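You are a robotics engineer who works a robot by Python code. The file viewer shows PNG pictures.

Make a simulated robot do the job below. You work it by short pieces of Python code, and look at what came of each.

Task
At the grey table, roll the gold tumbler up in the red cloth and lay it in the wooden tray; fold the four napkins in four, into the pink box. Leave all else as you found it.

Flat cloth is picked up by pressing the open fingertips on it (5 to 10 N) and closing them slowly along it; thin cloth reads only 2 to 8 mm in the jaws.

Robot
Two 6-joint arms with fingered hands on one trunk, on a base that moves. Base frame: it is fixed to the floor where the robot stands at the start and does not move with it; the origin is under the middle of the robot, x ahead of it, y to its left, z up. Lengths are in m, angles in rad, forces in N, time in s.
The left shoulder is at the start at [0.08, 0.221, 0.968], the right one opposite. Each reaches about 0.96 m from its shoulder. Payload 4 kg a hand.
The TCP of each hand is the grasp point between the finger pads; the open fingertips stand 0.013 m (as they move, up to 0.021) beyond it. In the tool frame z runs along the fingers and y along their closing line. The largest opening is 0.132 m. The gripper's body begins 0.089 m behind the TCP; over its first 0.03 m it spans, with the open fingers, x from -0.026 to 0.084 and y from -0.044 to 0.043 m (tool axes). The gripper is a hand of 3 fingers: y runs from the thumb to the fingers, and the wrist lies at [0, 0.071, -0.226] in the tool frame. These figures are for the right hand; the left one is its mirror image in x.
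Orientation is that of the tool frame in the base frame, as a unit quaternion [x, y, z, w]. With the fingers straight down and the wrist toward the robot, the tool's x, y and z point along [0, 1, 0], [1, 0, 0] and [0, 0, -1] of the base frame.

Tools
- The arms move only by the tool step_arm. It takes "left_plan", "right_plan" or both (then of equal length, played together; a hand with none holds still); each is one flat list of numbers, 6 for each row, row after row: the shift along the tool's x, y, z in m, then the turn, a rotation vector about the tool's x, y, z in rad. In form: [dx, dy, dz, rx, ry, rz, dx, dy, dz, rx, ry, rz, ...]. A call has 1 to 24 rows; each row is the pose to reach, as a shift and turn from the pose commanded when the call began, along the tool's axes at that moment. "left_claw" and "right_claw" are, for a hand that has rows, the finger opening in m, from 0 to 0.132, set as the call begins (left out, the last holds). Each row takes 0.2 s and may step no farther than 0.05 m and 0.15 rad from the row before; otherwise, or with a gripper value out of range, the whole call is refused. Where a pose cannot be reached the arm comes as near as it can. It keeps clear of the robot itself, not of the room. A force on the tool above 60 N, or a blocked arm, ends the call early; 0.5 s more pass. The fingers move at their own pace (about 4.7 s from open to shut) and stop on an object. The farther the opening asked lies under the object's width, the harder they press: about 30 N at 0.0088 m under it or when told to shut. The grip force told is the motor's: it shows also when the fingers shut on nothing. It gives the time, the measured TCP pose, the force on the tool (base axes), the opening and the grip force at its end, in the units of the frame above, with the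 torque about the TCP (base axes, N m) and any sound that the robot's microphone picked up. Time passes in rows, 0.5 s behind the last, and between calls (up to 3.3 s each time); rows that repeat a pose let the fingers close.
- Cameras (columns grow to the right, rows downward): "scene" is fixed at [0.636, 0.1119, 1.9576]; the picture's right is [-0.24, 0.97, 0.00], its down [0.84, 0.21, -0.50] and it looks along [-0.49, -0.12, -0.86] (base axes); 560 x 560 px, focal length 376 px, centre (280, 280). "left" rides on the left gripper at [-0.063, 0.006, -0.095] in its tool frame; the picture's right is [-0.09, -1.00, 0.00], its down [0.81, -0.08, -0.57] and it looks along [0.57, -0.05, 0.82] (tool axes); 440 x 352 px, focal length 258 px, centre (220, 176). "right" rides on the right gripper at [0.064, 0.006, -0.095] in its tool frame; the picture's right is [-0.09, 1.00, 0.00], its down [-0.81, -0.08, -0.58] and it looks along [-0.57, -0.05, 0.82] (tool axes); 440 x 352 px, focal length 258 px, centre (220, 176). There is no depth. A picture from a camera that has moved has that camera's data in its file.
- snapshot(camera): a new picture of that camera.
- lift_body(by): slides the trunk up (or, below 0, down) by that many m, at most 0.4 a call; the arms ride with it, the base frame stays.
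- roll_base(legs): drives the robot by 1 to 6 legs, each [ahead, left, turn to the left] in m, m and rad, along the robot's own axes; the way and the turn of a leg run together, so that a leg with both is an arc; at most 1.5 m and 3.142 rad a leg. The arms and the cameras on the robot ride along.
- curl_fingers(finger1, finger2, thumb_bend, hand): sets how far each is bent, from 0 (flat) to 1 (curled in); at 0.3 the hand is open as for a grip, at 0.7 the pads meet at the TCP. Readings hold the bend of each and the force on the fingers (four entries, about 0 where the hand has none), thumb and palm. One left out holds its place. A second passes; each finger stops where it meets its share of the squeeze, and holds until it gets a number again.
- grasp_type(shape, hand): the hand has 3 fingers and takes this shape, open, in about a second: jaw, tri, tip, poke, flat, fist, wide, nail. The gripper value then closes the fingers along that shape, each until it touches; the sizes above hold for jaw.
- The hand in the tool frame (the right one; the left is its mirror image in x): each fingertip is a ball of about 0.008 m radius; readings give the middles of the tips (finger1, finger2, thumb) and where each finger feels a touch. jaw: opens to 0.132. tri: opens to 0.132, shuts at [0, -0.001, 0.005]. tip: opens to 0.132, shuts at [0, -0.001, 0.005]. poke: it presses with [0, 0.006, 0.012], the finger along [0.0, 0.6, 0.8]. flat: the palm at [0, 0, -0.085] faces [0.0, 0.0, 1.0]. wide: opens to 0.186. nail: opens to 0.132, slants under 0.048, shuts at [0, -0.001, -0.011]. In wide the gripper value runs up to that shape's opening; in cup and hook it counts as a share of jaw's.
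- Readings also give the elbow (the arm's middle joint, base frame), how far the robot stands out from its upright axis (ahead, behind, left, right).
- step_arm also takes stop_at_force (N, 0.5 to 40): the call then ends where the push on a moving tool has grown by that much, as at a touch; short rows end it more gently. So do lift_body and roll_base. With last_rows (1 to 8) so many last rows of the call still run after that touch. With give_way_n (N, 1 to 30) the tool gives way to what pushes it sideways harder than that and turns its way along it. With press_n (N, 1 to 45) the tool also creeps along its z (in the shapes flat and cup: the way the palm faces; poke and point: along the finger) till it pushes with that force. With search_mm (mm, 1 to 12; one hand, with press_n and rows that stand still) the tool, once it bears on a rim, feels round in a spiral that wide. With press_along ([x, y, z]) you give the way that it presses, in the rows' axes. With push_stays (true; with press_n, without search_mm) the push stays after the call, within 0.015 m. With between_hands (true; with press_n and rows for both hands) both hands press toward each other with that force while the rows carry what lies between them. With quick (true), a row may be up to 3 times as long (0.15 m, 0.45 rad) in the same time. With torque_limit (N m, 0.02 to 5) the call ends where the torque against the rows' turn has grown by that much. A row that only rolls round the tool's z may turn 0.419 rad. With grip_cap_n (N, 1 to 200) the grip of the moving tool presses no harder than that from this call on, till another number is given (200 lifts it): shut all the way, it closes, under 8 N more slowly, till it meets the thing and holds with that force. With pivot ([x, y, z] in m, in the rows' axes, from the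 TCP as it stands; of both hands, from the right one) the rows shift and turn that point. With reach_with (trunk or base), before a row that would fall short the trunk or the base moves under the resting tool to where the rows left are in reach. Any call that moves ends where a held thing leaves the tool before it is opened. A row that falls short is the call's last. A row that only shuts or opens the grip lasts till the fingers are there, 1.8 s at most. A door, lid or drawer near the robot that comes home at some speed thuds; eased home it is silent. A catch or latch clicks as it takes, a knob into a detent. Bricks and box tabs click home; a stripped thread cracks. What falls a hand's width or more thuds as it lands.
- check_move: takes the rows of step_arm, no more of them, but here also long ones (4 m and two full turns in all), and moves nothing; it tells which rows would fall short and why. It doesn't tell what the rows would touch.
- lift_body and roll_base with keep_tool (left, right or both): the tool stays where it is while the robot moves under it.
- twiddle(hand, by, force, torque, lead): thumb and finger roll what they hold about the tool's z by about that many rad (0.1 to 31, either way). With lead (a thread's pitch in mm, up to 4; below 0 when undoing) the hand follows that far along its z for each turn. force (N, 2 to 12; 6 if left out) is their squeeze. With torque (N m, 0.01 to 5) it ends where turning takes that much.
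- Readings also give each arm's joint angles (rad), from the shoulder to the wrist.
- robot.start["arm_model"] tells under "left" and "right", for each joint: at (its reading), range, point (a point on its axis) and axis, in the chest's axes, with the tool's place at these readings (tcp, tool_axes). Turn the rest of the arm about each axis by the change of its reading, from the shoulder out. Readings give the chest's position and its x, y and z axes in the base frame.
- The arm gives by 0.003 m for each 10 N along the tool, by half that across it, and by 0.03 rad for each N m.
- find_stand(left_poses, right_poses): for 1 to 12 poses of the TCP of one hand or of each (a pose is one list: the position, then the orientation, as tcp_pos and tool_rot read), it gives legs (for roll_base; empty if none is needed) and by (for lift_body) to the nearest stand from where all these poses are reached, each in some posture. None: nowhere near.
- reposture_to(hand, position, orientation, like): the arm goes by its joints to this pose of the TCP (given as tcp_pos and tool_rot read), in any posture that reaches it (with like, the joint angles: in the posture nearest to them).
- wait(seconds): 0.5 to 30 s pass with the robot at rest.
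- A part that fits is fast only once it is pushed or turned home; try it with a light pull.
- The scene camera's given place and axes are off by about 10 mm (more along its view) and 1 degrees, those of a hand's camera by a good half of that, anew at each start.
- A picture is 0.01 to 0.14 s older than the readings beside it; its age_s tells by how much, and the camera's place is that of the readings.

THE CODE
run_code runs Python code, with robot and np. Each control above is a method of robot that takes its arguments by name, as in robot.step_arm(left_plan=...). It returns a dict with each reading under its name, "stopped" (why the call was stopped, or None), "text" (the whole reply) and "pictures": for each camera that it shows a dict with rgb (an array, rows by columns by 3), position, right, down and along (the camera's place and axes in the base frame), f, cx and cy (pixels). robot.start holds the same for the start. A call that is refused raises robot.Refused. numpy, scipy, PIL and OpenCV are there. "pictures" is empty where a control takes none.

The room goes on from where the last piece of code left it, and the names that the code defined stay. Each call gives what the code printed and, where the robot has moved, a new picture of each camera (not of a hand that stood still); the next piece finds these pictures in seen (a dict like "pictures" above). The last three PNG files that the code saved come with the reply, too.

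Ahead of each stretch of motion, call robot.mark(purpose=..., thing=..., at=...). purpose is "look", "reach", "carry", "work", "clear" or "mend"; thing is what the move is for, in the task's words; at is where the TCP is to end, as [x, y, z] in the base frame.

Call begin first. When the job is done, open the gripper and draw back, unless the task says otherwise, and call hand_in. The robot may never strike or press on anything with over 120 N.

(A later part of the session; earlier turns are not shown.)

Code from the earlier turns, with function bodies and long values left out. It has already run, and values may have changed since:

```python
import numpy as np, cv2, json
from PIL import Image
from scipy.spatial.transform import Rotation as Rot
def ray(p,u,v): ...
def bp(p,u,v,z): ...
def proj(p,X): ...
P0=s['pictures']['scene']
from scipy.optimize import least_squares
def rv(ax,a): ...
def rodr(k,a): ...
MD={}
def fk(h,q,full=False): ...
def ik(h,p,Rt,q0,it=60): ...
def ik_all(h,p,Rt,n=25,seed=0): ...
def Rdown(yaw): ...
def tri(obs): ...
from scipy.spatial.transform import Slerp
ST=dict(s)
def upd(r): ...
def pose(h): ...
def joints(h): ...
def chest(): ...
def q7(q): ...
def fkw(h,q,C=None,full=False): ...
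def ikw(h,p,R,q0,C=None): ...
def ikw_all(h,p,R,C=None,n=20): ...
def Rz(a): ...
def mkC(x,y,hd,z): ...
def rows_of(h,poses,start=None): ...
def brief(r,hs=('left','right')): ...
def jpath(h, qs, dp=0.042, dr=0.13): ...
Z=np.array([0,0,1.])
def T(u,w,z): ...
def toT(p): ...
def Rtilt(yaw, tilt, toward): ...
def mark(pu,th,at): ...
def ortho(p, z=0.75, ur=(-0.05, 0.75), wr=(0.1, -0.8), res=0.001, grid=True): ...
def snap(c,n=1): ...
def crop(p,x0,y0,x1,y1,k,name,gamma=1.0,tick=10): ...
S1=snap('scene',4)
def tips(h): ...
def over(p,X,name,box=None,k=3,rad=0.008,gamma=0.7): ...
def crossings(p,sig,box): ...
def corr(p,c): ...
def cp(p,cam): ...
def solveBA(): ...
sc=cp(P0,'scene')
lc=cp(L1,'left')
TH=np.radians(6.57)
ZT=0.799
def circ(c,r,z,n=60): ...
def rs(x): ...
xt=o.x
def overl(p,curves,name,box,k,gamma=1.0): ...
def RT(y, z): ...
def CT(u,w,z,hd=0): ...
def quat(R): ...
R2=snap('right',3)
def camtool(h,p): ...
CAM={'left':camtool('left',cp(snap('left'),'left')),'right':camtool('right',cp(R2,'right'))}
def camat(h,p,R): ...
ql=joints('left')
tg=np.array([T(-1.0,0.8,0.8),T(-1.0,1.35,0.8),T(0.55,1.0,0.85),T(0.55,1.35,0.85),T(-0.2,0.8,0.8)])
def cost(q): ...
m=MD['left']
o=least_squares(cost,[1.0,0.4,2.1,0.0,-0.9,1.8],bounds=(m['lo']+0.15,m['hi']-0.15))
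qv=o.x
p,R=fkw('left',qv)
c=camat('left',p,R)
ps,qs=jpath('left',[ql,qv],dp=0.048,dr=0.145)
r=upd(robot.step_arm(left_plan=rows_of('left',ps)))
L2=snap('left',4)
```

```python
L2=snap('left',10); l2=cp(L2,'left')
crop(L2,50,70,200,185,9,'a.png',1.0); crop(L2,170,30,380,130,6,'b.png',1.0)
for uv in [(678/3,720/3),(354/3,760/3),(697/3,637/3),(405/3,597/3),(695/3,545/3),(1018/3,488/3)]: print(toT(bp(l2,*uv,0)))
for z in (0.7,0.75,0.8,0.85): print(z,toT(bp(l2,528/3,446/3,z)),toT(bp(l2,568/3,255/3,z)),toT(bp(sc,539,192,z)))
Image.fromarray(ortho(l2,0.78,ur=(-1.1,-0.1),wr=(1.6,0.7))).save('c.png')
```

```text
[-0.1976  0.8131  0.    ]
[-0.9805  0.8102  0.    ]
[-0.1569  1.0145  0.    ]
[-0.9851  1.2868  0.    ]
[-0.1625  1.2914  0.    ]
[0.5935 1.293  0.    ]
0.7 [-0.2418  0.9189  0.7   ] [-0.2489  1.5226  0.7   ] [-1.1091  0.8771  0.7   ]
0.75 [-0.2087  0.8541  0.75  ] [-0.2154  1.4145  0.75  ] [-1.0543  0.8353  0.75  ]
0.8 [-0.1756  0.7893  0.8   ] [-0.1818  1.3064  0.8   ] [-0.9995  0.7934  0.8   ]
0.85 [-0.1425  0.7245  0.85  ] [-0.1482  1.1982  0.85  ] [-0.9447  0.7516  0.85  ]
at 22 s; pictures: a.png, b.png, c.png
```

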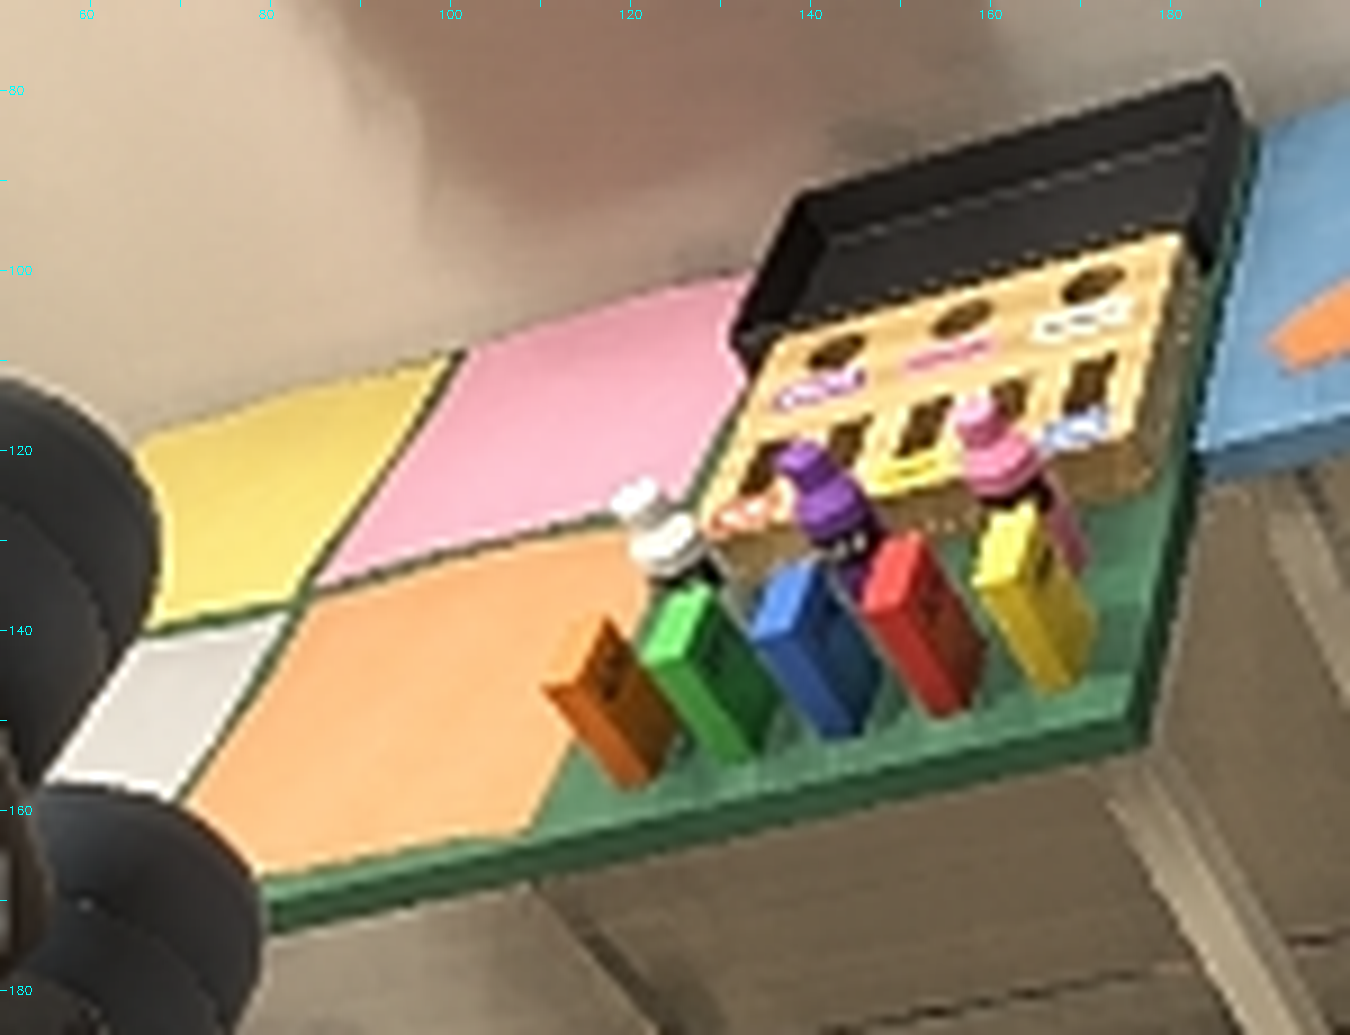

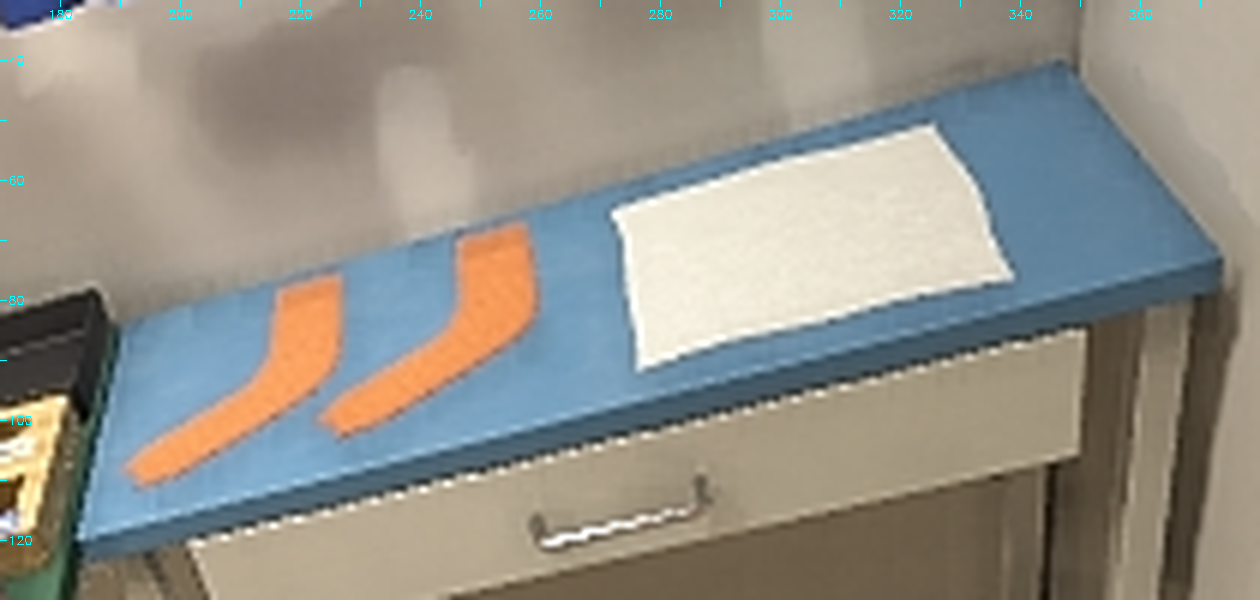

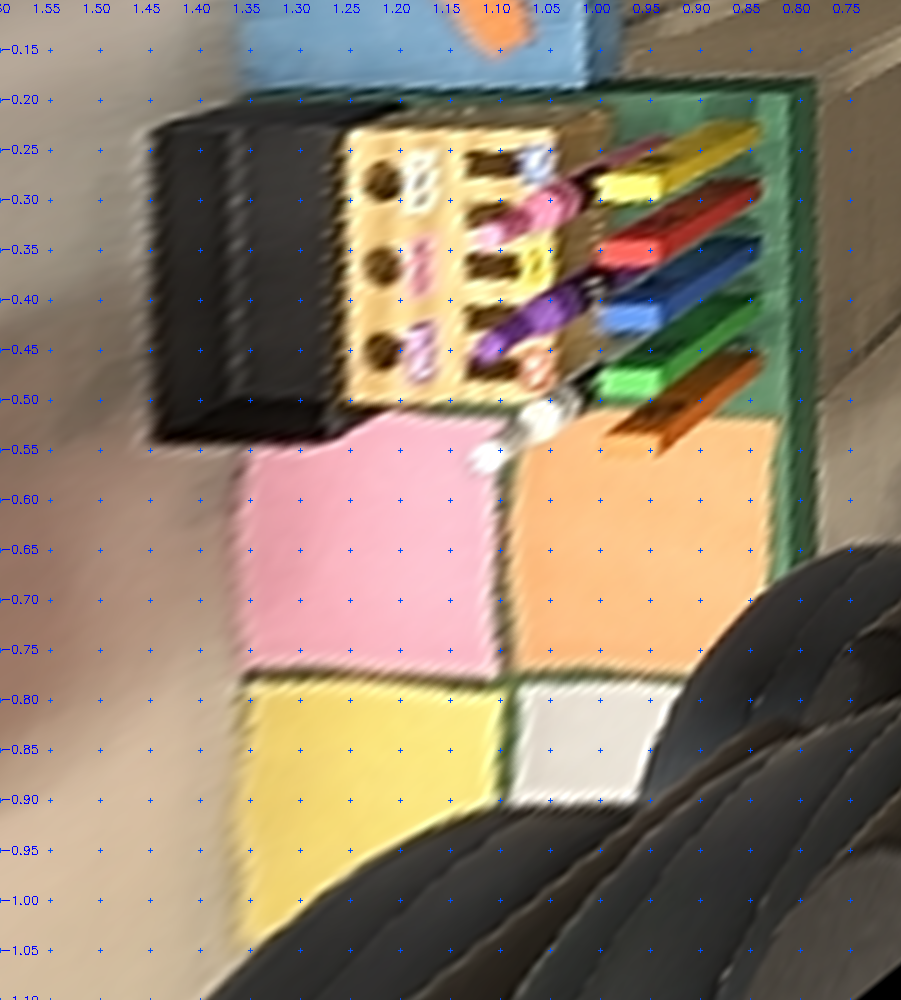

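```python
def Rx(a): return Rot.from_rotvec([a,0,0]).as_matrix()
def Ry(a): return Rot.from_rotvec([0,a,0]).as_matrix()
D=np.radians
def RTm(M): return Rz(TH)@M
def Rv(yaw): return Rdown(D(yaw))    # in table axes
def Racross(beta,gam=0,yaw=0):
    # closing along u, fingers toward the robot; beta: fingertips lean to +w; gam: fingertips lean to +u
    return RTm(Rz(D(yaw))@Ry(-D(gam))@Rx(D(beta))@Rv(180))
def Rside(h,tilt,yaw=0):
    # closing along w, fingers outward, camera ahead/on top; fingertips swung forward by tilt
    return RTm(Rz(D(yaw))@Ry(-D(tilt))@Rv(90 if h=='left' else 270))
qB0=np.array([0,0.2,1.7,-2.4,1.4,-1.2]); qA0=np.array([0,0.2,1.7,0.7,-1.4,1.7])
def marg(h,q): return min((q-MD[h]['lo']).min(),(MD[h]['hi']-q).min())
for C in (CT(-0.28,-0.10,1.37),CT(-0.30,-0.14,1.37),chest()):
    print(toT(C[0]))
    tests=[('right','grasp%d'%y,T(0.1295,-0.35,0.905),Rside('right',65,y)) for y in (0,30,55,75)]
    tests+=[('right','lay',T(0.235,-0.165,0.838),Racross(25)),('right','pinch',T(0.035,-0.232,0.812),Rside('right',0)),('left','pinch',T(0.035,-0.072,0.812),Rside('left',0)),
     ('right','over',T(0.2,-0.232,0.95),Rside('right',0)),('left','over',T(0.2,-0.072,0.95),Rside('left',0)),('right','down',T(0.3,-0.232,0.82),Rside('right',0)),('left','down',T(0.3,-0.072,0.82),Rside('left',0)),
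     ('left','roll0',T(0.235,-0.152,0.895),Rside('left',80)),('left','roll1',T(0.52,-0.152,0.88),Rside('left',80)),('right','roll0',T(0.235,-0.152,0.895),Rside('right',80)),('right','roll1',T(0.52,-0.152,0.88),Rside('right',80)),
     ('right','pick',T(0.42,-0.152,0.84),Racross(20)),('right','tray',T(0.335,-0.48,0.85),Racross(20,0,4.5))]
    for h,nm,p,R in tests:
        q,e=ikw(h,p,R,qB0 if h=='right' else qA0,C); o=fkw(h,q,C,True)[2]
        print('  ',h,nm,q.round(2),round(e,3),'m',round(marg(h,q),2),'elbow',toT(o[2]).round(2),'wrist',toT(o[4]).round(2))
```

```text
[-0.28 -0.1   1.37]
   right grasp0 [ 0.67 -0.6   2.17 -1.91  1.42 -2.8 ] 0.0 m 0.2 elbow [-0.34 -0.21  1.04] wrist [-0.08 -0.42  1.  ]
   right grasp30 [ 0.8  -0.3   1.98 -1.89  2.01 -2.91] 0.025 m 0.0 elbow [-0.25 -0.27  1.  ] wrist [-0.01 -0.51  1.  ]
   right grasp55 [ 0.79 -0.05  1.77 -1.91  2.01 -3.  ] 0.185 m 0.0 elbow [-0.19 -0.34  0.99] wrist [ 0.05 -0.58  1.01]
   right grasp75 [ 0.78  0.15  1.55 -1.97  2.01 -3.  ] 0.308 m 0.0 elbow [-0.14 -0.39  1.01] wrist [ 0.11 -0.63  1.01]
   right lay [-0.16 -0.02  1.84 -2.86  1.05  0.29] 0.012 m 0.0 elbow [-0.17 -0.32  0.99] wrist [ 0.16 -0.26  1.04]
   right pinch [-0.08 -0.38  2.15 -2.44  1.67 -1.39] 0.0 m 0.34 elbow [-0.31 -0.33  1.01] wrist [ 0.03 -0.3   1.04]
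   left pinch [-0.48 -0.3   2.09  0.62 -1.45  2.08] 0.0 m 0.48 elbow [-0.27  0.16  1.  ] wrist [ 0.03 -0.    1.04]
   right over [-0.05  0.17  2.02 -2.36  2.01 -1.11] 0.0 m 0.0 elbow [-0.1  -0.32  1.01] wrist [ 0.2  -0.3   1.18]
   left over [-0.29  0.21  1.96  0.7  -1.86  2.18] 0.0 m 0.15 elbow [-0.09  0.09  1.01] wrist [ 0.2  -0.    1.18]
   right down [-0.04  0.33  1.39 -2.44  1.67 -1.44] 0.0 m 0.34 elbow [-0.04 -0.32  1.03] wrist [ 0.3  -0.3   1.05]
   left down [-0.24  0.37  1.33  0.68 -1.53  1.84] 0.0 m 0.48 elbow [-0.03  0.08  1.04] wrist [ 0.3  -0.    1.05]
   left roll0 [-0.76 -0.22  1.72 -0.66 -0.08  2.35] 0.0 m 0.65 elbow [-0.23  0.15  1.  ] wrist [ 0.01 -0.08  0.93]
   left roll1 [-0.38  0.56  0.65  2.14 -0.38 -0.54] 0.0 m 0.62 elbow [0.01 0.03 1.07] wrist [ 0.3  -0.08  0.92]
   right roll0 [-0.43 -0.37  1.84 -1.7   0.28 -2.93] 0.0 m 0.07 elbow [-0.29 -0.36  1.01] wrist [ 0.01 -0.22  0.93]
   right roll1 [-0.2   0.41  0.9  -1.39  0.51 -3.  ] 0.095 m 0.0 elbow [-0.02 -0.28  1.04] wrist [ 0.3  -0.22  0.92]
   right pick [-0.16  0.51  1.15 -2.86  0.91  0.23] 0.032 m 0.0 elbow [ 0.01 -0.29  1.06] wrist [ 0.35 -0.23  1.05]
   right tray [ 0.47  0.42  1.32 -2.52  1.28 -0.46] 0.0 m 0.34 elbow [-0.04 -0.41  1.04] wrist [ 0.27 -0.56  1.06]
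[-0.3  -0.14  1.37]
   right grasp0 [ 0.39 -0.61  2.17 -1.93  1.16 -2.71] 0.0 m 0.3 elbow [-0.39 -0.29  1.04] wrist [-0.08 -0.42  1.  ]
   right grasp30 [ 0.63 -0.33  2.   -1.89  1.91 -2.86] 0.0 m 0.09 elbow [-0.29 -0.31  1.  ] wrist [-0.01 -0.51  1.  ]
   right grasp55 [ 0.63 -0.08  1.79 -1.89  2.01 -2.97] 0.126 m 0.0 elbow [-0.21 -0.37  0.99] wrist [ 0.06 -0.57  1.  ]
   right grasp75 [ 0.62  0.12  1.58 -1.95  2.01 -3.  ] 0.249 m 0.0 elbow [-0.15 -0.41  1.  ] wrist [ 0.13 -0.61  1.01]
   right lay [-0.25  0.05  1.76 -2.86  1.03  0.39] 0.038 m 0.0 elbow [-0.17 -0.35  1.  ] wrist [ 0.16 -0.26  1.04]
   right pinch [-0.22 -0.31  2.1  -2.46  1.6  -1.26] 0.0 m 0.4 elbow [-0.3  -0.38  1.  ] wrist [ 0.03 -0.3   1.04]
   left pinch [-0.31 -0.3   2.08  0.66 -1.55  1.95] 0.0 m 0.46 elbow [-0.29  0.1   1.  ] wrist [ 0.03 -0.    1.04]
   right over [-0.14  0.23  1.94 -2.39  1.94 -1.07] 0.0 m 0.07 elbow [-0.1  -0.34  1.01] wrist [ 0.2  -0.3   1.18]
   left over [-0.19  0.24  1.93  0.73 -1.91  2.11] 0.0 m 0.1 elbow [-0.1   0.06  1.02] wrist [ 0.2  -0.    1.18]
   right down [-0.11  0.4   1.29 -2.45  1.6  -1.4 ] 0.0 m 0.41 elbow [-0.04 -0.34  1.04] wrist [ 0.3  -0.3   1.05]
   left down [-0.16  0.41  1.28  0.69 -1.56  1.77] 0.0 m 0.44 elbow [-0.04  0.05  1.04] wrist [ 0.3  -0.    1.05]
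   left roll0 [-0.6  -0.24  1.74  1.04 -0.12  0.64] 0.0 m 0.83 elbow [-0.27  0.11  1.  ] wrist [ 0.01 -0.08  0.93]
   left roll1 [-0.3   0.59  0.6   2.07 -0.46 -0.49] 0.0 m 0.56 elbow [0.01 0.01 1.08] wrist [ 0.3  -0.08  0.92]
   right roll0 [-0.53 -0.28  1.76 -1.89  0.18 -2.73] 0.0 m 0.27 elbow [-0.28 -0.39  1.  ] wrist [ 0.01 -0.22  0.93]
   right roll1 [-0.28  0.52  0.73 -1.23  0.45 -3.  ] 0.146 m 0.0 elbow [-0.01 -0.3   1.07] wrist [ 0.29 -0.22  0.92]
   right pick [-0.23  0.6   0.99 -2.86  0.84  0.3 ] 0.048 m 0.0 elbow [ 0.02 -0.31  1.08] wrist [ 0.35 -0.23  1.05]
   right tray [ 0.39  0.42  1.31 -2.55  1.23 -0.39] 0.0 m 0.31 elbow [-0.05 -0.43  1.04] wrist [ 0.27 -0.56  1.06]
[-0.3666 -0.2239  1.3672]
   right grasp0 [-0.25 -0.37  2.04 -2.2   0.74 -2.3 ] 0.0 m 0.52 elbow [-0.42 -0.47  1.  ] wrist [-0.08 -0.42  1.  ]
   right grasp30 [ 0.08 -0.19  1.9  -1.91  1.52 -2.69] 0.0 m 0.31 elbow [-0.35 -0.45  0.99] wrist [-0.01 -0.51  1.  ]
   right grasp55 [ 0.15  0.05  1.65 -1.88  1.99 -2.86] 0.0 m 0.01 elbow [-0.26 -0.47  0.99] wrist [ 0.07 -0.56  1.  ]
   right grasp75 [ 0.15  0.25  1.4  -1.94  2.01 -3.  ] 0.113 m 0.0 elbow [-0.19 -0.49  1.01] wrist [ 0.14 -0.58  1.  ]
   right lay [-0.49  0.37  1.35 -2.86  0.92  0.52] 0.075 m 0.0 elbow [-0.16 -0.39  1.03] wrist [ 0.16 -0.26  1.05]
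   right pinch [-0.52  0.    1.81 -2.51  1.51 -1.11] 0.0 m 0.35 elbow [-0.28 -0.44  0.99] wrist [ 0.03 -0.3   1.04]
   left pinch [ 0.16 -0.21  2.02  0.72 -1.78  1.7 ] 0.0 m 0.23 elbow [-0.31 -0.02  0.99] wrist [ 0.03 -0.    1.04]
   right over [-0.4   0.5   1.53 -2.46  1.75 -1.06] 0.0 m 0.25 elbow [-0.11 -0.39  1.06] wrist [ 0.2  -0.3   1.18]
   left over [ 0.14  0.32  1.81  0.79 -2.01  1.94] 0.001 m 0.0 elbow [-0.11 -0.01  1.02] wrist [ 0.2  -0.    1.18]
   right down [-0.35  0.83  0.56 -2.43  1.28 -1.5 ] 0.0 m 0.43 elbow [-0.02 -0.38  1.14] wrist [ 0.3  -0.3   1.05]
   left down [ 0.14  0.53  1.11  0.7  -1.63  1.59] 0.0 m 0.37 elbow [-0.04 -0.01  1.06] wrist [ 0.3  -0.    1.05]
   left roll0 [-0.13 -0.24  1.75  1.41 -0.47  0.23] 0.0 m 0.82 elbow [-0.32 -0.    0.99] wrist [ 0.01 -0.08  0.93]
   left roll1 [-0.01  0.8   0.21  2.11 -0.69 -0.63] 0.001 m 0.18 elbow [ 0.03 -0.05  1.13] wrist [ 0.3  -0.08  0.92]
   right roll0 [-0.73  0.06  1.44 -2.18  0.11 -2.43] 0.0 m 0.57 elbow [-0.26 -0.42  1.  ] wrist [ 0.01 -0.22  0.93]
   right roll1 [-0.51  1.02  0.03 -0.4   0.57 -3.  ] 0.392 m 0.0 elbow [-0.   -0.32  1.2 ] wrist [ 0.25 -0.21  1.  ]
   right pick [-0.44  0.94  0.43 -2.86  0.6   0.53] 0.119 m 0.0 elbow [-0.01 -0.35  1.18] wrist [ 0.31 -0.25  1.08]
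   right tray [ 0.07  0.63  0.97 -2.63  1.02 -0.28] 0.0 m 0.24 elbow [-0.07 -0.5   1.09] wrist [ 0.27 -0.56  1.06]
at 22 s; pictures: none, as the robot has not moved
```

```python
qN0=np.array([-0.3,0.2,1.6,-0.3,-1.0,-2.6])
def Rgrasp(az,b=25): return RTm(Rz(D(az+90))@Rx(-D(90-b))@Rv(180))
print(Rz(-TH)@Rgrasp(-90))
for C in (CT(-0.28,-0.20,1.37),CT(-0.28,-0.17,1.37),CT(-0.28,-0.24,1.37)):
    print(toT(C[0]))
    tests=[('left','grasp%d'%y,T(0.1295,-0.35,0.9),Rgrasp(y)) for y in (-60,-75,-90,-105)]
    tests+=[('left','lay',T(0.235,-0.163,0.838),Racross(25))]
    for h,w in(('left',-0.085),('right',-0.22)):
        for nm,u,z in(('pinch',0.05,0.812),('over',0.2,0.95),('down',0.3,0.82),('rollend',0.48,0.88)): tests.append((h,nm,T(u,w,z),Racross(0)))
    tests+=[('right','pick',T(0.42,-0.152,0.84),Racross(-15)),('right','tray',T(0.335,-0.48,0.85),Racross(-15,0,4.5)),('right','trayup',T(0.335,-0.48,0.95),Racross(-15,0,4.5))]
    for h,nm,p,R in tests:
        q,e=ikw(h,p,R,qN0,C); o=fkw(h,q,C,True)[2]
        print('  ',h,nm,q.round(2),round(e,3),'m',round(marg(h,q),2),'elbow',toT(o[2]).round(2),'wrist',toT(o[4]).round(2))
```

```text
[[-0.     -1.      0.    ]
 [-0.4226  0.     -0.9063]
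 [ 0.9063 -0.     -0.4226]]
[-0.28 -0.2   1.37]
   left grasp-60 [-0.94 -0.26  1.93 -0.95 -0.76 -0.83] 0.0 m 0.63 elbow [-0.24  0.07  1.  ] wrist [-0.03 -0.21  1.  ]
   left grasp-75 [-0.74 -0.26  1.93 -0.38 -0.47 -1.46] 0.0 m 0.63 elbow [-0.25  0.06  1.  ] wrist [ 0.01 -0.17  1.  ]
   left grasp-90 [-0.57 -0.19  1.87  0.52 -0.51 -2.41] 0.0 m 0.6 elbow [-0.23  0.04  1.  ] wrist [ 0.06 -0.15  1.  ]
   left grasp-105 [-0.46 -0.08  1.76  0.94 -0.76 -2.87] 0.0 m 0.13 elbow [-0.19  0.02  0.99] wrist [ 0.11 -0.13  1.  ]
   left lay [-0.65  0.22  1.55 -0.71 -1.4  -2.66] 0.0 m 0.34 elbow [-0.11 -0.05  1.01] wrist [ 0.16 -0.26  1.04]
   left pinch [-0.53 -0.46  2.2  -0.36 -1.14 -2.56] 0.0 m 0.36 elbow [-0.32  0.09  1.02] wrist [-0.02 -0.08  1.04]
   left over [-0.31  0.04  2.18 -0.2  -1.55 -2.9 ] 0.0 m 0.1 elbow [-0.15  0.    1.  ] wrist [ 0.13 -0.08  1.18]
   left down [-0.24  0.17  1.62 -0.17 -1.11 -2.88] 0.0 m 0.12 elbow [-0.1  -0.    1.01] wrist [ 0.23 -0.08  1.05]
   left rollend [-0.17  0.72  0.93 -0.13 -0.97 -2.93] 0.0 m 0.07 elbow [ 0.07 -0.03  1.11] wrist [ 0.41 -0.08  1.11]
   right pinch [-0.84 -0.29  2.08 -0.51 -1.32 -2.29] 0.0 m 0.49 elbow [-0.25 -0.47  1.  ] wrist [-0.02 -0.22  1.04]
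   right over [-0.55  0.14  2.06 -0.34 -1.58 -2.71] 0.0 m 0.29 elbow [-0.13 -0.37  1.  ] wrist [ 0.13 -0.22  1.18]
   right down [-0.44  0.26  1.5  -0.3  -1.13 -2.66] 0.0 m 0.34 elbow [-0.08 -0.36  1.02] wrist [ 0.23 -0.22  1.05]
   right rollend [-0.32  0.83  0.73 -0.26 -0.91 -2.73] 0.0 m 0.27 elbow [ 0.08 -0.33  1.15] wrist [ 0.41 -0.22  1.11]
   right pick [-0.54  0.88  0.49 -0.66 -0.94 -2.42] 0.0 m 0.46 elbow [ 0.07 -0.26  1.16] wrist [ 0.35 -0.09  1.06]
   right tray [ 0.01  0.24  1.6  -0.16 -1.12 -3.  ] 0.098 m 0.0 elbow [-0.08 -0.42  1.02] wrist [ 0.26 -0.43  1.07]
   right trayup [ 0.01  0.32  1.79 -0.14 -1.39 -3.  ] 0.111 m 0.0 elbow [-0.05 -0.42  1.03] wrist [ 0.26 -0.43  1.17]
[-0.28 -0.17  1.37]
   left grasp-60 [-1.   -0.2   1.88 -0.98 -0.82 -0.8 ] 0.0 m 0.69 elbow [-0.22  0.08  1.  ] wrist [-0.03 -0.21  1.  ]
   left grasp-75 [-0.81 -0.2   1.88 -0.5  -0.5  -1.33] 0.0 m 0.68 elbow [-0.23  0.08  1.  ] wrist [ 0.01 -0.17  1.  ]
   left grasp-90 [-0.65 -0.15  1.83  0.38 -0.48 -2.26] 0.0 m 0.73 elbow [-0.22  0.06  0.99] wrist [ 0.06 -0.15  1.  ]
   left grasp-105 [-0.53 -0.04  1.73  0.88 -0.7  -2.81] 0.0 m 0.2 elbow [-0.18  0.04  0.99] wrist [ 0.11 -0.13  1.  ]
   left lay [-0.7   0.27  1.48 -0.73 -1.42 -2.61] 0.0 m 0.39 elbow [-0.1  -0.04  1.02] wrist [ 0.16 -0.26  1.04]
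   left pinch [-0.64 -0.42  2.17 -0.42 -1.2  -2.46] 0.0 m 0.39 elbow [-0.3   0.12  1.01] wrist [-0.02 -0.08  1.04]
   left over [-0.39  0.07  2.15 -0.24 -1.56 -2.83] 0.0 m 0.17 elbow [-0.14  0.03  1.  ] wrist [ 0.13 -0.08  1.18]
   left down [-0.3   0.19  1.59 -0.21 -1.12 -2.81] 0.0 m 0.19 elbow [-0.1   0.02  1.01] wrist [ 0.23 -0.08  1.05]
   left rollend [-0.22  0.75  0.89 -0.17 -0.96 -2.87] 0.0 m 0.13 elbow [ 0.07 -0.01  1.12] wrist [ 0.41 -0.08  1.11]
   right pinch [-0.76 -0.35  2.13 -0.48 -1.27 -2.36] 0.0 m 0.44 elbow [-0.27 -0.46  1.  ] wrist [-0.02 -0.22  1.04]
   right over [-0.48  0.1   2.11 -0.3  -1.57 -2.76] 0.0 m 0.24 elbow [-0.13 -0.36  1.  ] wrist [ 0.13 -0.22  1.18]
   right down [-0.38  0.23  1.54 -0.27 -1.13 -2.73] 0.0 m 0.27 elbow [-0.09 -0.35  1.01] wrist [ 0.23 -0.22  1.05]
   right rollend [-0.27  0.78  0.82 -0.22 -0.93 -2.8 ] 0.0 m 0.2 elbow [ 0.08 -0.31  1.13] wrist [ 0.41 -0.22  1.11]
   right pick [-0.5   0.78  0.69 -0.61 -1.   -2.53] 0.0 m 0.47 elbow [ 0.05 -0.25  1.13] wrist [ 0.35 -0.09  1.06]
   right tray [ 0.08  0.25  1.59 -0.11 -1.11 -3.  ] 0.119 m 0.0 elbow [-0.07 -0.4   1.02] wrist [ 0.26 -0.43  1.07]
   right trayup [ 0.08  0.33  1.79 -0.1  -1.38 -3.  ] 0.129 m 0.0 elbow [-0.05 -0.4   1.03] wrist [ 0.27 -0.43  1.17]
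[-0.28 -0.24  1.37]
   left grasp-60 [-0.84 -0.35  2.   -0.9  -0.68 -0.89] 0.0 m 0.57 elbow [-0.26  0.05  1.  ] wrist [-0.03 -0.21  1.  ]
   left grasp-75 [-0.62 -0.33  1.99 -0.14 -0.42 -1.71] 0.0 m 0.58 elbow [-0.27  0.03  1.  ] wrist [ 0.01 -0.17  1.  ]
   left grasp-90 [-0.45 -0.25  1.92  0.7  -0.57 -2.6 ] 0.0 m 0.4 elbow [-0.25  0.    1.  ] wrist [ 0.06 -0.15  1.  ]
   left grasp-105 [-0.35 -0.12  1.81  1.01 -0.85 -2.95] 0.0 m 0.05 elbow [-0.21 -0.02  0.99] wrist [ 0.11 -0.13  1.  ]
   left lay [-0.58  0.15  1.63 -0.69 -1.37 -2.73] 0.0 m 0.27 elbow [-0.12 -0.07  1.01] wrist [ 0.16 -0.26  1.04]
   left pinch [-0.35 -0.51  2.23 -0.25 -1.06 -2.75] 0.0 m 0.26 elbow [-0.34  0.03  1.02] wrist [-0.02 -0.08  1.04]
   left over [-0.19  0.02  2.21 -0.12 -1.54 -2.99] 0.0 m 0.01 elbow [-0.16 -0.03  1.  ] wrist [ 0.13 -0.08  1.18]
   left down [-0.15  0.15  1.64 -0.11 -1.11 -2.98] 0.0 m 0.03 elbow [-0.11 -0.03  1.01] wrist [ 0.23 -0.08  1.05]
   left rollend [-0.11  0.7   0.97 -0.08 -0.98 -3.  ] 0.004 m 0.0 elbow [ 0.07 -0.05  1.11] wrist [ 0.41 -0.08  1.11]
   right pinch [-0.93 -0.21  2.01 -0.55 -1.37 -2.22] 0.0 m 0.56 elbow [-0.23 -0.49  1.  ] wrist [-0.02 -0.22  1.04]
   right over [-0.63  0.19  1.99 -0.39 -1.59 -2.64] 0.0 m 0.36 elbow [-0.11 -0.4   1.01] wrist [ 0.13 -0.22  1.18]
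   right down [-0.51  0.31  1.43 -0.35 -1.13 -2.58] 0.0 m 0.42 elbow [-0.07 -0.39  1.03] wrist [ 0.23 -0.22  1.05]
   right rollend [-0.38  0.91  0.58 -0.32 -0.85 -2.63] 0.0 m 0.37 elbow [ 0.1  -0.34  1.17] wrist [ 0.41 -0.22  1.11]
   right pick [-0.59  1.08  0.1  -0.76 -0.82 -2.23] 0.014 m 0.07 elbow [ 0.09 -0.27  1.23] wrist [ 0.34 -0.1   1.06]
   right tray [-0.07  0.24  1.6  -0.22 -1.13 -3.  ] 0.069 m 0.0 elbow [-0.08 -0.45  1.02] wrist [ 0.26 -0.43  1.07]
   right trayup [-0.07  0.32  1.79 -0.2  -1.4  -3.  ] 0.088 m 0.0 elbow [-0.05 -0.45  1.03] wrist [ 0.26 -0.43  1.17]
at 22 s; pictures: none, as the robot has not moved
```

```python
for C in (CT(-0.28,-0.21,1.367),CT(-0.275,-0.22,1.33)):
    print(toT(C[0]))
    for h,nm,p,R in [('left','pick',T(0.42,-0.152,0.84),Racross(-8,10)),('left','tray',T(0.335,-0.475,0.85),Racross(-8,10,4.5)),('left','tray15',T(0.335,-0.475,0.85),Racross(-15,10,4.5)),('left','trayup',T(0.335,-0.475,0.95),Racross(-15,10,4.5))]:
        q,e=ikw(h,p,R,qN0,C); o=fkw(h,q,C,True)[2]
        print('  ',h,nm,q.round(2),round(e,3),'m',round(marg(h,q),2),'elbow',toT(o[2]).round(2),'wrist',toT(o[4]).round(2))
C=CT(-0.275,-0.215,1.367)
Rg=Rgrasp(-65); pg=T(0.1295,-0.35,0.9); pre=pg-Rg[:,2]*0.13+Z*0.01
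qg,e=ikw('left',pre,Rg,[-0.9,-0.3,1.9,-0.9,-0.7,-0.9],C); print(qg,e,toT(pre))
ql=joints('left')
for t in np.linspace(0,1,9):
    o=fkw('left',ql+(qg-ql)*t,C,True); print(toT(o[0]).round(2),toT(o[2][2]).round(2),toT(o[2][4]).round(2))
```

```text
[-0.28  -0.21   1.367]
   left pick [-0.25  0.41  1.29 -0.12 -0.83 -2.81] 0.0 m 0.19 elbow [-0.02 -0.04  1.04] wrist [ 0.31 -0.12  1.05]
   left tray [-0.83  0.79  0.68 -0.75 -0.9  -1.89] 0.0 m 0.64 elbow [-0.   -0.2   1.13] wrist [ 0.22 -0.45  1.06]
   left tray15 [-0.8   0.69  0.84 -0.66 -0.85 -1.92] 0.0 m 0.8 elbow [-0.01 -0.18  1.1 ] wrist [ 0.22 -0.43  1.05]
   left trayup [-0.8   0.69  1.13 -0.54 -1.09 -2.12] 0.0 m 0.88 elbow [-0.01 -0.18  1.1 ] wrist [ 0.22 -0.43  1.15]
[-0.275 -0.22   1.33 ]
   left pick [-0.23  0.4   1.41 -0.09 -0.94 -2.85] 0.0 m 0.15 elbow [-0.02 -0.04  1.  ] wrist [ 0.31 -0.12  1.05]
   left tray [-0.82  0.72  0.92 -0.67 -1.03 -2.03] 0.0 m 0.89 elbow [-0.01 -0.2   1.07] wrist [ 0.22 -0.45  1.06]
   left tray15 [-0.79  0.64  1.04 -0.58 -0.96 -2.04] 0.0 m 0.96 elbow [-0.02 -0.18  1.05] wrist [ 0.22 -0.43  1.05]
   left trayup [-0.79  0.68  1.26 -0.51 -1.19 -2.19] 0.0 m 0.81 elbow [-0.01 -0.19  1.06] wrist [ 0.22 -0.43  1.15]
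[-0.6371 -0.6193  2.3583 -0.4562 -0.5574 -1.3831] 8.152462355637311e-07 [ 0.0797 -0.2432  0.9649]
[0.24 0.16 1.32] [ 0.05 -0.04  1.09] [ 0.22 -0.06  1.39]
[0.28 0.14 1.31] [ 0.01 -0.04  1.05] [ 0.2  -0.08  1.33]
[0.33 0.08 1.29] [-0.05 -0.04  1.02] [ 0.18 -0.1   1.27]
[0.35 0.01 1.25] [-0.1  -0.03  1.  ] [ 0.15 -0.12  1.22]
[ 0.34 -0.08  1.2 ] [-0.16 -0.01  0.99] [ 0.11 -0.12  1.18]
[ 0.3  -0.15  1.13] [-0.21  0.01  0.99] [ 0.07 -0.12  1.14]
[ 0.24 -0.21  1.07] [-0.26  0.04  1.  ] [ 0.02 -0.12  1.1 ]
[ 0.16 -0.24  1.01] [-0.31  0.08  1.01] [-0.03 -0.11  1.08]
[ 0.08 -0.24  0.96] [-0.35  0.12  1.04] [-0.07 -0.09  1.06]
at 22 s; pictures: none, as the robot has not moved
```

```python
def leg_to(p,hd):
    x,y,h0=ST['robot x, y, heading']; th=(hd-h0+np.pi)%(2*np.pi)-np.pi
    d=Rz(-h0-th/2)@(np.array([p[0],p[1],0])-[x,y,0]); k=1/np.sinc(th/2/np.pi)
    return [float(d[0]*k),float(d[1]*k),float(th)]
def handpts(h,p,R,op=0.132):
    sx=1 if h=='right' else -1; P=[]
    for z in np.linspace(0.005,-0.09,6):
        y=0.04+(op/2+0.008-0.04)*min(1,(z+0.09)/0.07)
        P+=[[0.012,y,z],[-0.012,y,z],[0,-y,z]]
    P+=[[sx*0.075,0.006,-0.1],[0,0,-0.1],[0,0.03,-0.17],[0,0.071,-0.226]]
    return p+np.array(P)@R.T
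def dtum(X):
    t=toT(X); dr=np.hypot(t[:,0]-0.1295,t[:,1]+0.35)-0.0355; dz=t[:,2]-0.977
    return np.where(dz>0,np.hypot(np.maximum(dr,0),dz),dr).min()
mark('reach','gold tumbler',pre)
r=upd(robot.roll_base(legs=[leg_to(T(-0.275,-0.215,0),TH)])); brief(r); print(toT(chest()[0]))
qg,e=ikw('left',pre,Rg,qg); ql=joints('left')
qm=0.45*ql+0.55*qg+[0.12,-0.1,0.12,0,0,0]
ps,qs=jpath('left',[ql,qm,qg],dp=0.047,dr=0.14)
print(len(ps)); print([(toT(p).round(2).tolist(),round(dtum(handpts('left',p,R)),3)) for p,R in ps])
```

```text
t 24.3 stopped None base [0.0878, 0.0184, 0.118] chest [0.0962, 0.0186, 1.3672] {}
  left [0.5656, 0.4529, 1.3192] [-0.524, 0.563, 0.582, 0.266] F [2.5, -1.6, -0.9] open 0.1319 grip 0.0 q [-0.162, 0.635, 0.0, 2.103, -1.121, -1.806, 1.777]
  right [0.746, -0.1743, 1.1712] [0.906, 0.039, 0.415, -0.077] F [-1.6, 0.6, -0.8] open 0.1319 grip 0.1 q [0.344, 0.414, 0.0, 2.175, -2.079, 1.777, -1.525]
[-0.2727 -0.2154  1.3672]
29
[([0.25, 0.16, 1.32], np.float64(0.472)), ([0.25, 0.16, 1.31], np.float64(0.457)), ([0.26, 0.16, 1.31], np.float64(0.442)), ([0.27, 0.16, 1.3], np.float64(0.427)), ([0.28, 0.15, 1.3], np.float64(0.414)), ([0.28, 0.15, 1.29], np.float64(0.401)), ([0.29, 0.13, 1.29], np.float64(0.388)), ([0.29, 0.12, 1.28], np.float64(0.376)), ([0.3, 0.11, 1.27], np.float64(0.366)), ([0.3, 0.09, 1.27], np.float64(0.355)), ([0.31, 0.08, 1.26], np.float64(0.346)), ([0.31, 0.06, 1.25], np.float64(0.337)), ([0.31, 0.04, 1.23], np.float64(0.329)), ([0.31, 0.02, 1.22], np.float64(0.322)), ([0.31, -0.0, 1.2], np.float64(0.299)), ([0.3, -0.02, 1.19], np.float64(0.276)), ([0.3, -0.05, 1.17], np.float64(0.255)), ([0.29, -0.07, 1.15], np.float64(0.235)), ([0.28, -0.09, 1.13], np.float64(0.218)), ([0.27, -0.11, 1.11], np.float64(0.203)), ([0.26, -0.13, 1.09], np.float64(0.192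)), ([0.24, -0.15, 1.07], np.float64(0.172)), ([0.22, -0.17, 1.05], np.float64(0.136)), ([0.2, -0.18, 1.04], np.float64(0.104)), ([0.18, -0.2, 1.02], np.float64(0.078)), ([0.15, -0.21, 1.0], np.float64(0.063)), ([0.13, -0.22, 0.99], np.float64(0.065)), ([0.11, -0.23, 0.98], np.float64(0.074)), ([0.08, -0.24, 0.96], np.float64(0.094))]
at 24 s; pictures: scene, right, left
```

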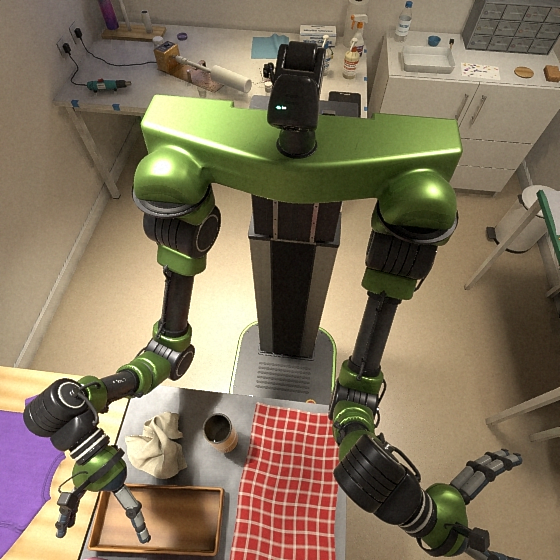

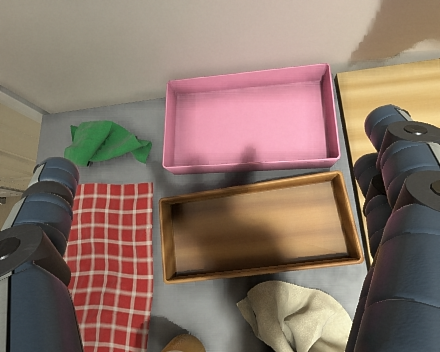

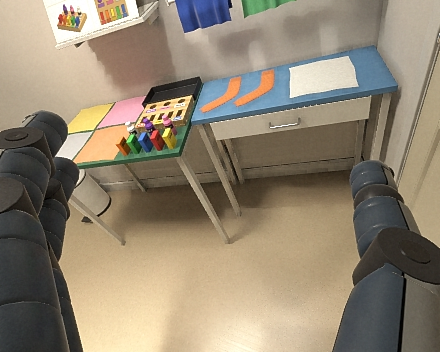

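```python
R3=snap('right',3); L3=snap('left',5)
def run(L=None,R=None,**kw):
    a={}
    if L: a['left_plan']=rows_of('left',L,kw.pop('sL',None))
    if R: a['right_plan']=rows_of('right',R,kw.pop('sR',None))
    r=upd(robot.step_arm(**a,**kw)); brief(r,[h for h,x in(('left',L),('right',R)) if x]); return r
ps,qs=jpath('left',[ql,qm,qg],dp=0.049,dr=0.147); print(len(ps))
mark('reach','gold tumbler',pg)
r=run(L=ps[:24]); rest=ps[24:]
L4=snap('left',2)
cv=[circ(xt[:2],0.0355,xt[3]),circ(xt[:2],0.0355,ZT)]
overl(cp(L4,'left'),cv,'a.png',(0,0,440,352),3); overl(cp(R2,'right'),cv,'b.png',(40,230,200,352),6)
a=ortho(cp(R3,'right'),ZT,grid=False).astype(float); b=ortho(lc,ZT,grid=False).astype(float)
Image.fromarray((0.5*a+0.5*b).astype(np.uint8)).save('c.png')
```

```text
27
t 30.4 stopped None base [0.0879, 0.0184, 0.118] chest [0.0948, 0.0188, 1.3672] {}
  left [0.5237, 0.0739, 1.0074] [0.759, -0.209, 0.541, 0.296] F [0.5, 2.2, 0.2] open 0.1319 grip 0.0 q [-0.515, -0.517, 0.0, 2.358, -0.539, -0.696, -1.002]
at 30 s; pictures: scene, left, a.png, b.png, c.png
```

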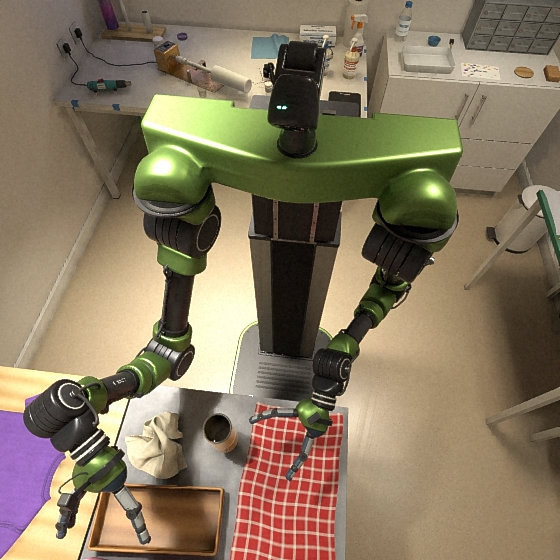

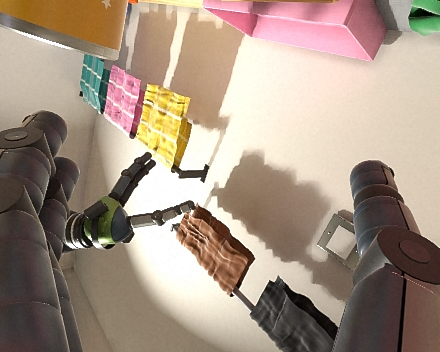

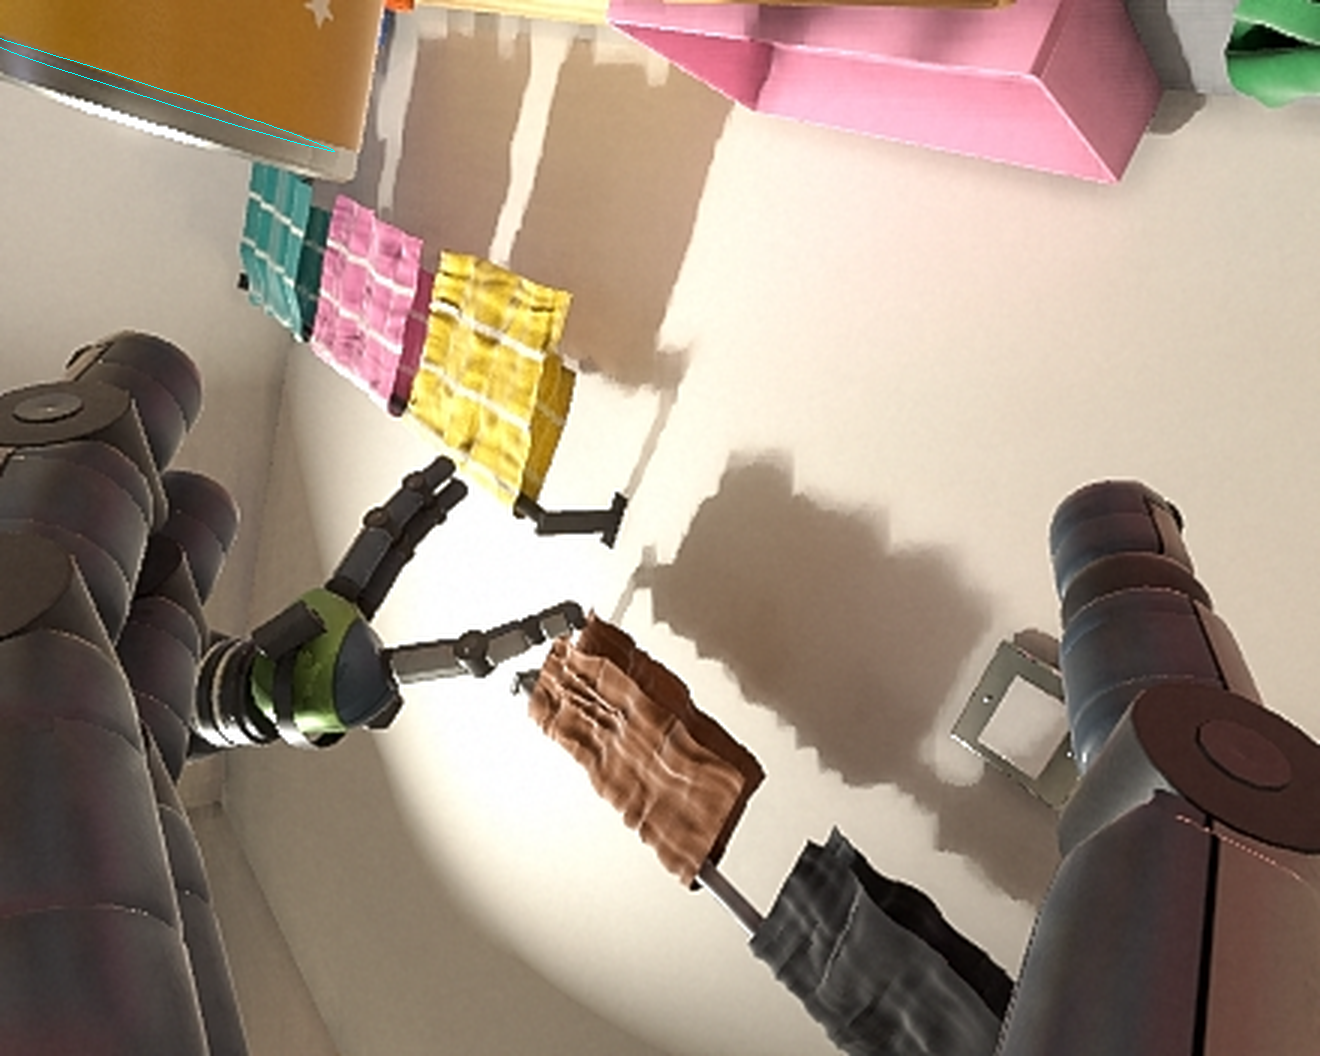

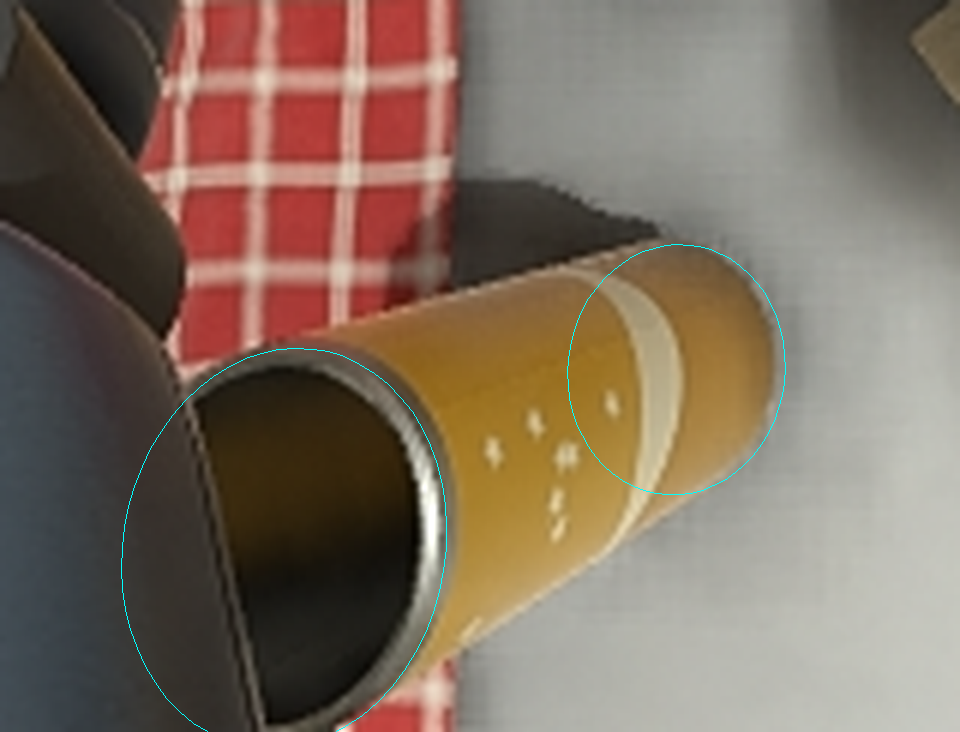

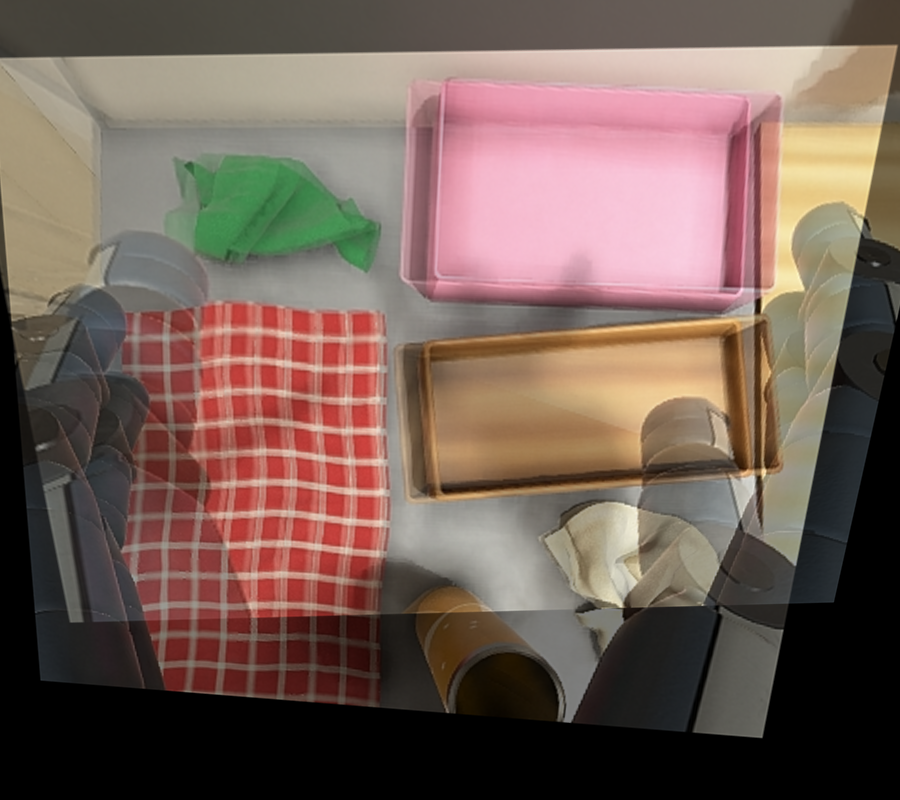

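```python
from scipy.interpolate import PchipInterpolator
def cpath(start,wps,dp=0.04,dr=0.12,ease=True):
    P=np.array([start[0]]+[w[0] for w in wps]); Rs=Rot.from_matrix([start[1]]+[w[1] for w in wps])
    seg=[max(np.linalg.norm(P[i+1]-P[i])/dp,(Rs[i].inv()*Rs[i+1]).magnitude()/dr,1e-3) for i in range(len(P)-1)]
    t=np.r_[0,np.cumsum(seg)]
    f=PchipInterpolator(t,P); sl=Slerp(t,Rs)
    ts=np.linspace(0,t[-1],300); pp=f(ts); rr=sl(np.clip(ts,0,t[-1]))
    d=np.r_[0,np.cumsum(np.maximum(np.linalg.norm(np.diff(pp,axis=0),axis=1)/dp,(rr[:-1].inv()*rr[1:]).magnitude()/dr))]
    n=max(1,int(np.ceil(d[-1]+(0.5 if ease else 0))))
    st=np.ones(n)
    if ease and n>1: st[-1]=0.5
    tt=np.clip(np.interp(np.cumsum(st)/st.sum()*d[-1],d,ts),0,t[-1])
    return [(f(x),sl(x).as_matrix()) for x in tt]
def simq(h,ps,C=None,q=None):
    q=joints(h) if q is None else q; worst=0; mm=9; dq=0
    for p,R in ps:
        q2,e=ikw(h,p,R,q,C); dq=max(dq,np.abs(q2-q).max()); q=q2; worst=max(worst,e); mm=min(mm,marg(h,q))
    return 'n %d err %.4f margin %.2f maxdq %.2f qend %s'%(len(ps),worst,mm,dq,q.round(2))
tc=np.array([0.131,-0.351]); ZTOP=0.981
pg=T(tc[0],tc[1],0.902)+Rg[:,2]*0.002
ps=cpath(pose('left'),[(pg-Rg[:,2]*0.115+Z*0.008,Rg),(pg-Rg[:,2]*0.06,Rg),(pg,Rg)],dp=0.03)
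print(simq('left',ps),[round(dtum(handpts('left',p,R)),3) for p,R in ps])
mark('reach','gold tumbler',pg)
r=run(L=ps)
if not r['stopped']:
    r=upd(robot.step_arm(left_plan=[0.]*6*2,left_claw=0.06,grip_cap_n=22)); brief(r,['left']); print(r['text'])
```

```text
n 9 err 0.0000 margin 0.20 maxdq 0.12 qend [-0.85 -0.3   1.98 -0.8  -0.63 -1.01] [np.float64(0.069), np.float64(0.075), np.float64(0.079), np.float64(0.081), np.float64(0.07), np.float64(0.053), np.float64(0.042), np.float64(0.038), np.float64(0.034)]
t 32.7 stopped None base [0.0879, 0.0184, 0.118] chest [0.0953, 0.0183, 1.3672] {}
  left [0.514, -0.0724, 0.9012] [0.736, -0.411, 0.47, 0.262] F [0.0, 2.8, 0.0] open 0.1319 grip 0.0 q [-0.86, -0.302, 0.0, 1.979, -0.813, -0.639, -0.993]
t 35.0 stopped None base [0.0879, 0.0184, 0.118] chest [0.0952, 0.0185, 1.3672] {}
  left [0.5141, -0.0723, 0.9012] [0.737, -0.411, 0.469, 0.262] F [0.5, 2.7, 0.2] open 0.0636 grip 11.3 q [-0.859, -0.302, 0.0, 1.981, -0.81, -0.639, -0.997]
time: 35.0
left_tcp_pos: [0.5141, -0.0723, 0.9012]
left_tool_rot: [0.737, -0.411, 0.469, 0.262]
left_force: [0.5, 2.7, 0.2]
left_mean force: [0.19, 2.7, 0.08]
left_wrist_torque: [-0.14, 0.0, -0.21]
left_opening: 0.0636
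left_grasp_force: 11.3
left_shape: jaw
left_bend: [0.5, 0.51, 0.5]
left_finger forces: [7.3, 5.7, 0.0, 0.0, 13.4, 0.0]
left_fingertips: [[-0.0118, 0.041, 0.0054], [0.0111, 0.0394, 0.0047], [0.0001, -0.0416, 0.0034]]
left_touch: [[-0.0104, 0.0358, 0.005], [0.0119, 0.0328, 0.0028], [0.0005, -0.0333, 0.0032]]
left_joint angles: [-0.859, -0.302, 0.0, 1.981, -0.81, -0.639, -0.997]
left_elbow: [0.092, 0.298, 0.998]
right_tcp_pos: [0.7464, -0.174, 1.1712]
right_tool_rot: [0.906, 0.039, 0.415, -0.077]
right_force: [-1.2, 0.7, -0.8]
right_mean force: [-1.25, 0.78, -0.75]
right_wrist_torque: [-0.09, -0.2, -0.17]
right_opening: 0.1319
right_grasp_force: 0.0
right_shape: jaw
right_bend: [0.3, 0.3, 0.3]
right_finger forces: [0.0, 0.1, 0.0, 0.0, 0.0, 0.1]
right_fingertips: [[0.0119, 0.0746, 0.0046], [-0.0124, 0.0744, 0.0051], [-0.0003, -0.0747, 0.0034]]
right_joint angles: [0.344, 0.415, 0.0, 2.171, -2.08, 1.777, -1.527]
right_elbow: [0.378, -0.234, 1.04]
left joints allow a turn about the tool's z of: [0.524, -5.236]
trunk travel left (down, up): [-0.62, 0.22]
robot x, y, heading: [0.0879, 0.0184, 0.118]
stands out: [0.65, 0.29, 0.35, 0.41]
chest position: [0.0952, 0.0185, 1.3672]
chest axes: [[0.9935, 0.1136, -0.0018], [-0.1136, 0.9935, 0.0006], [0.0019, -0.0004, 1.0]]
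at 35 s; pictures: scene, left
```

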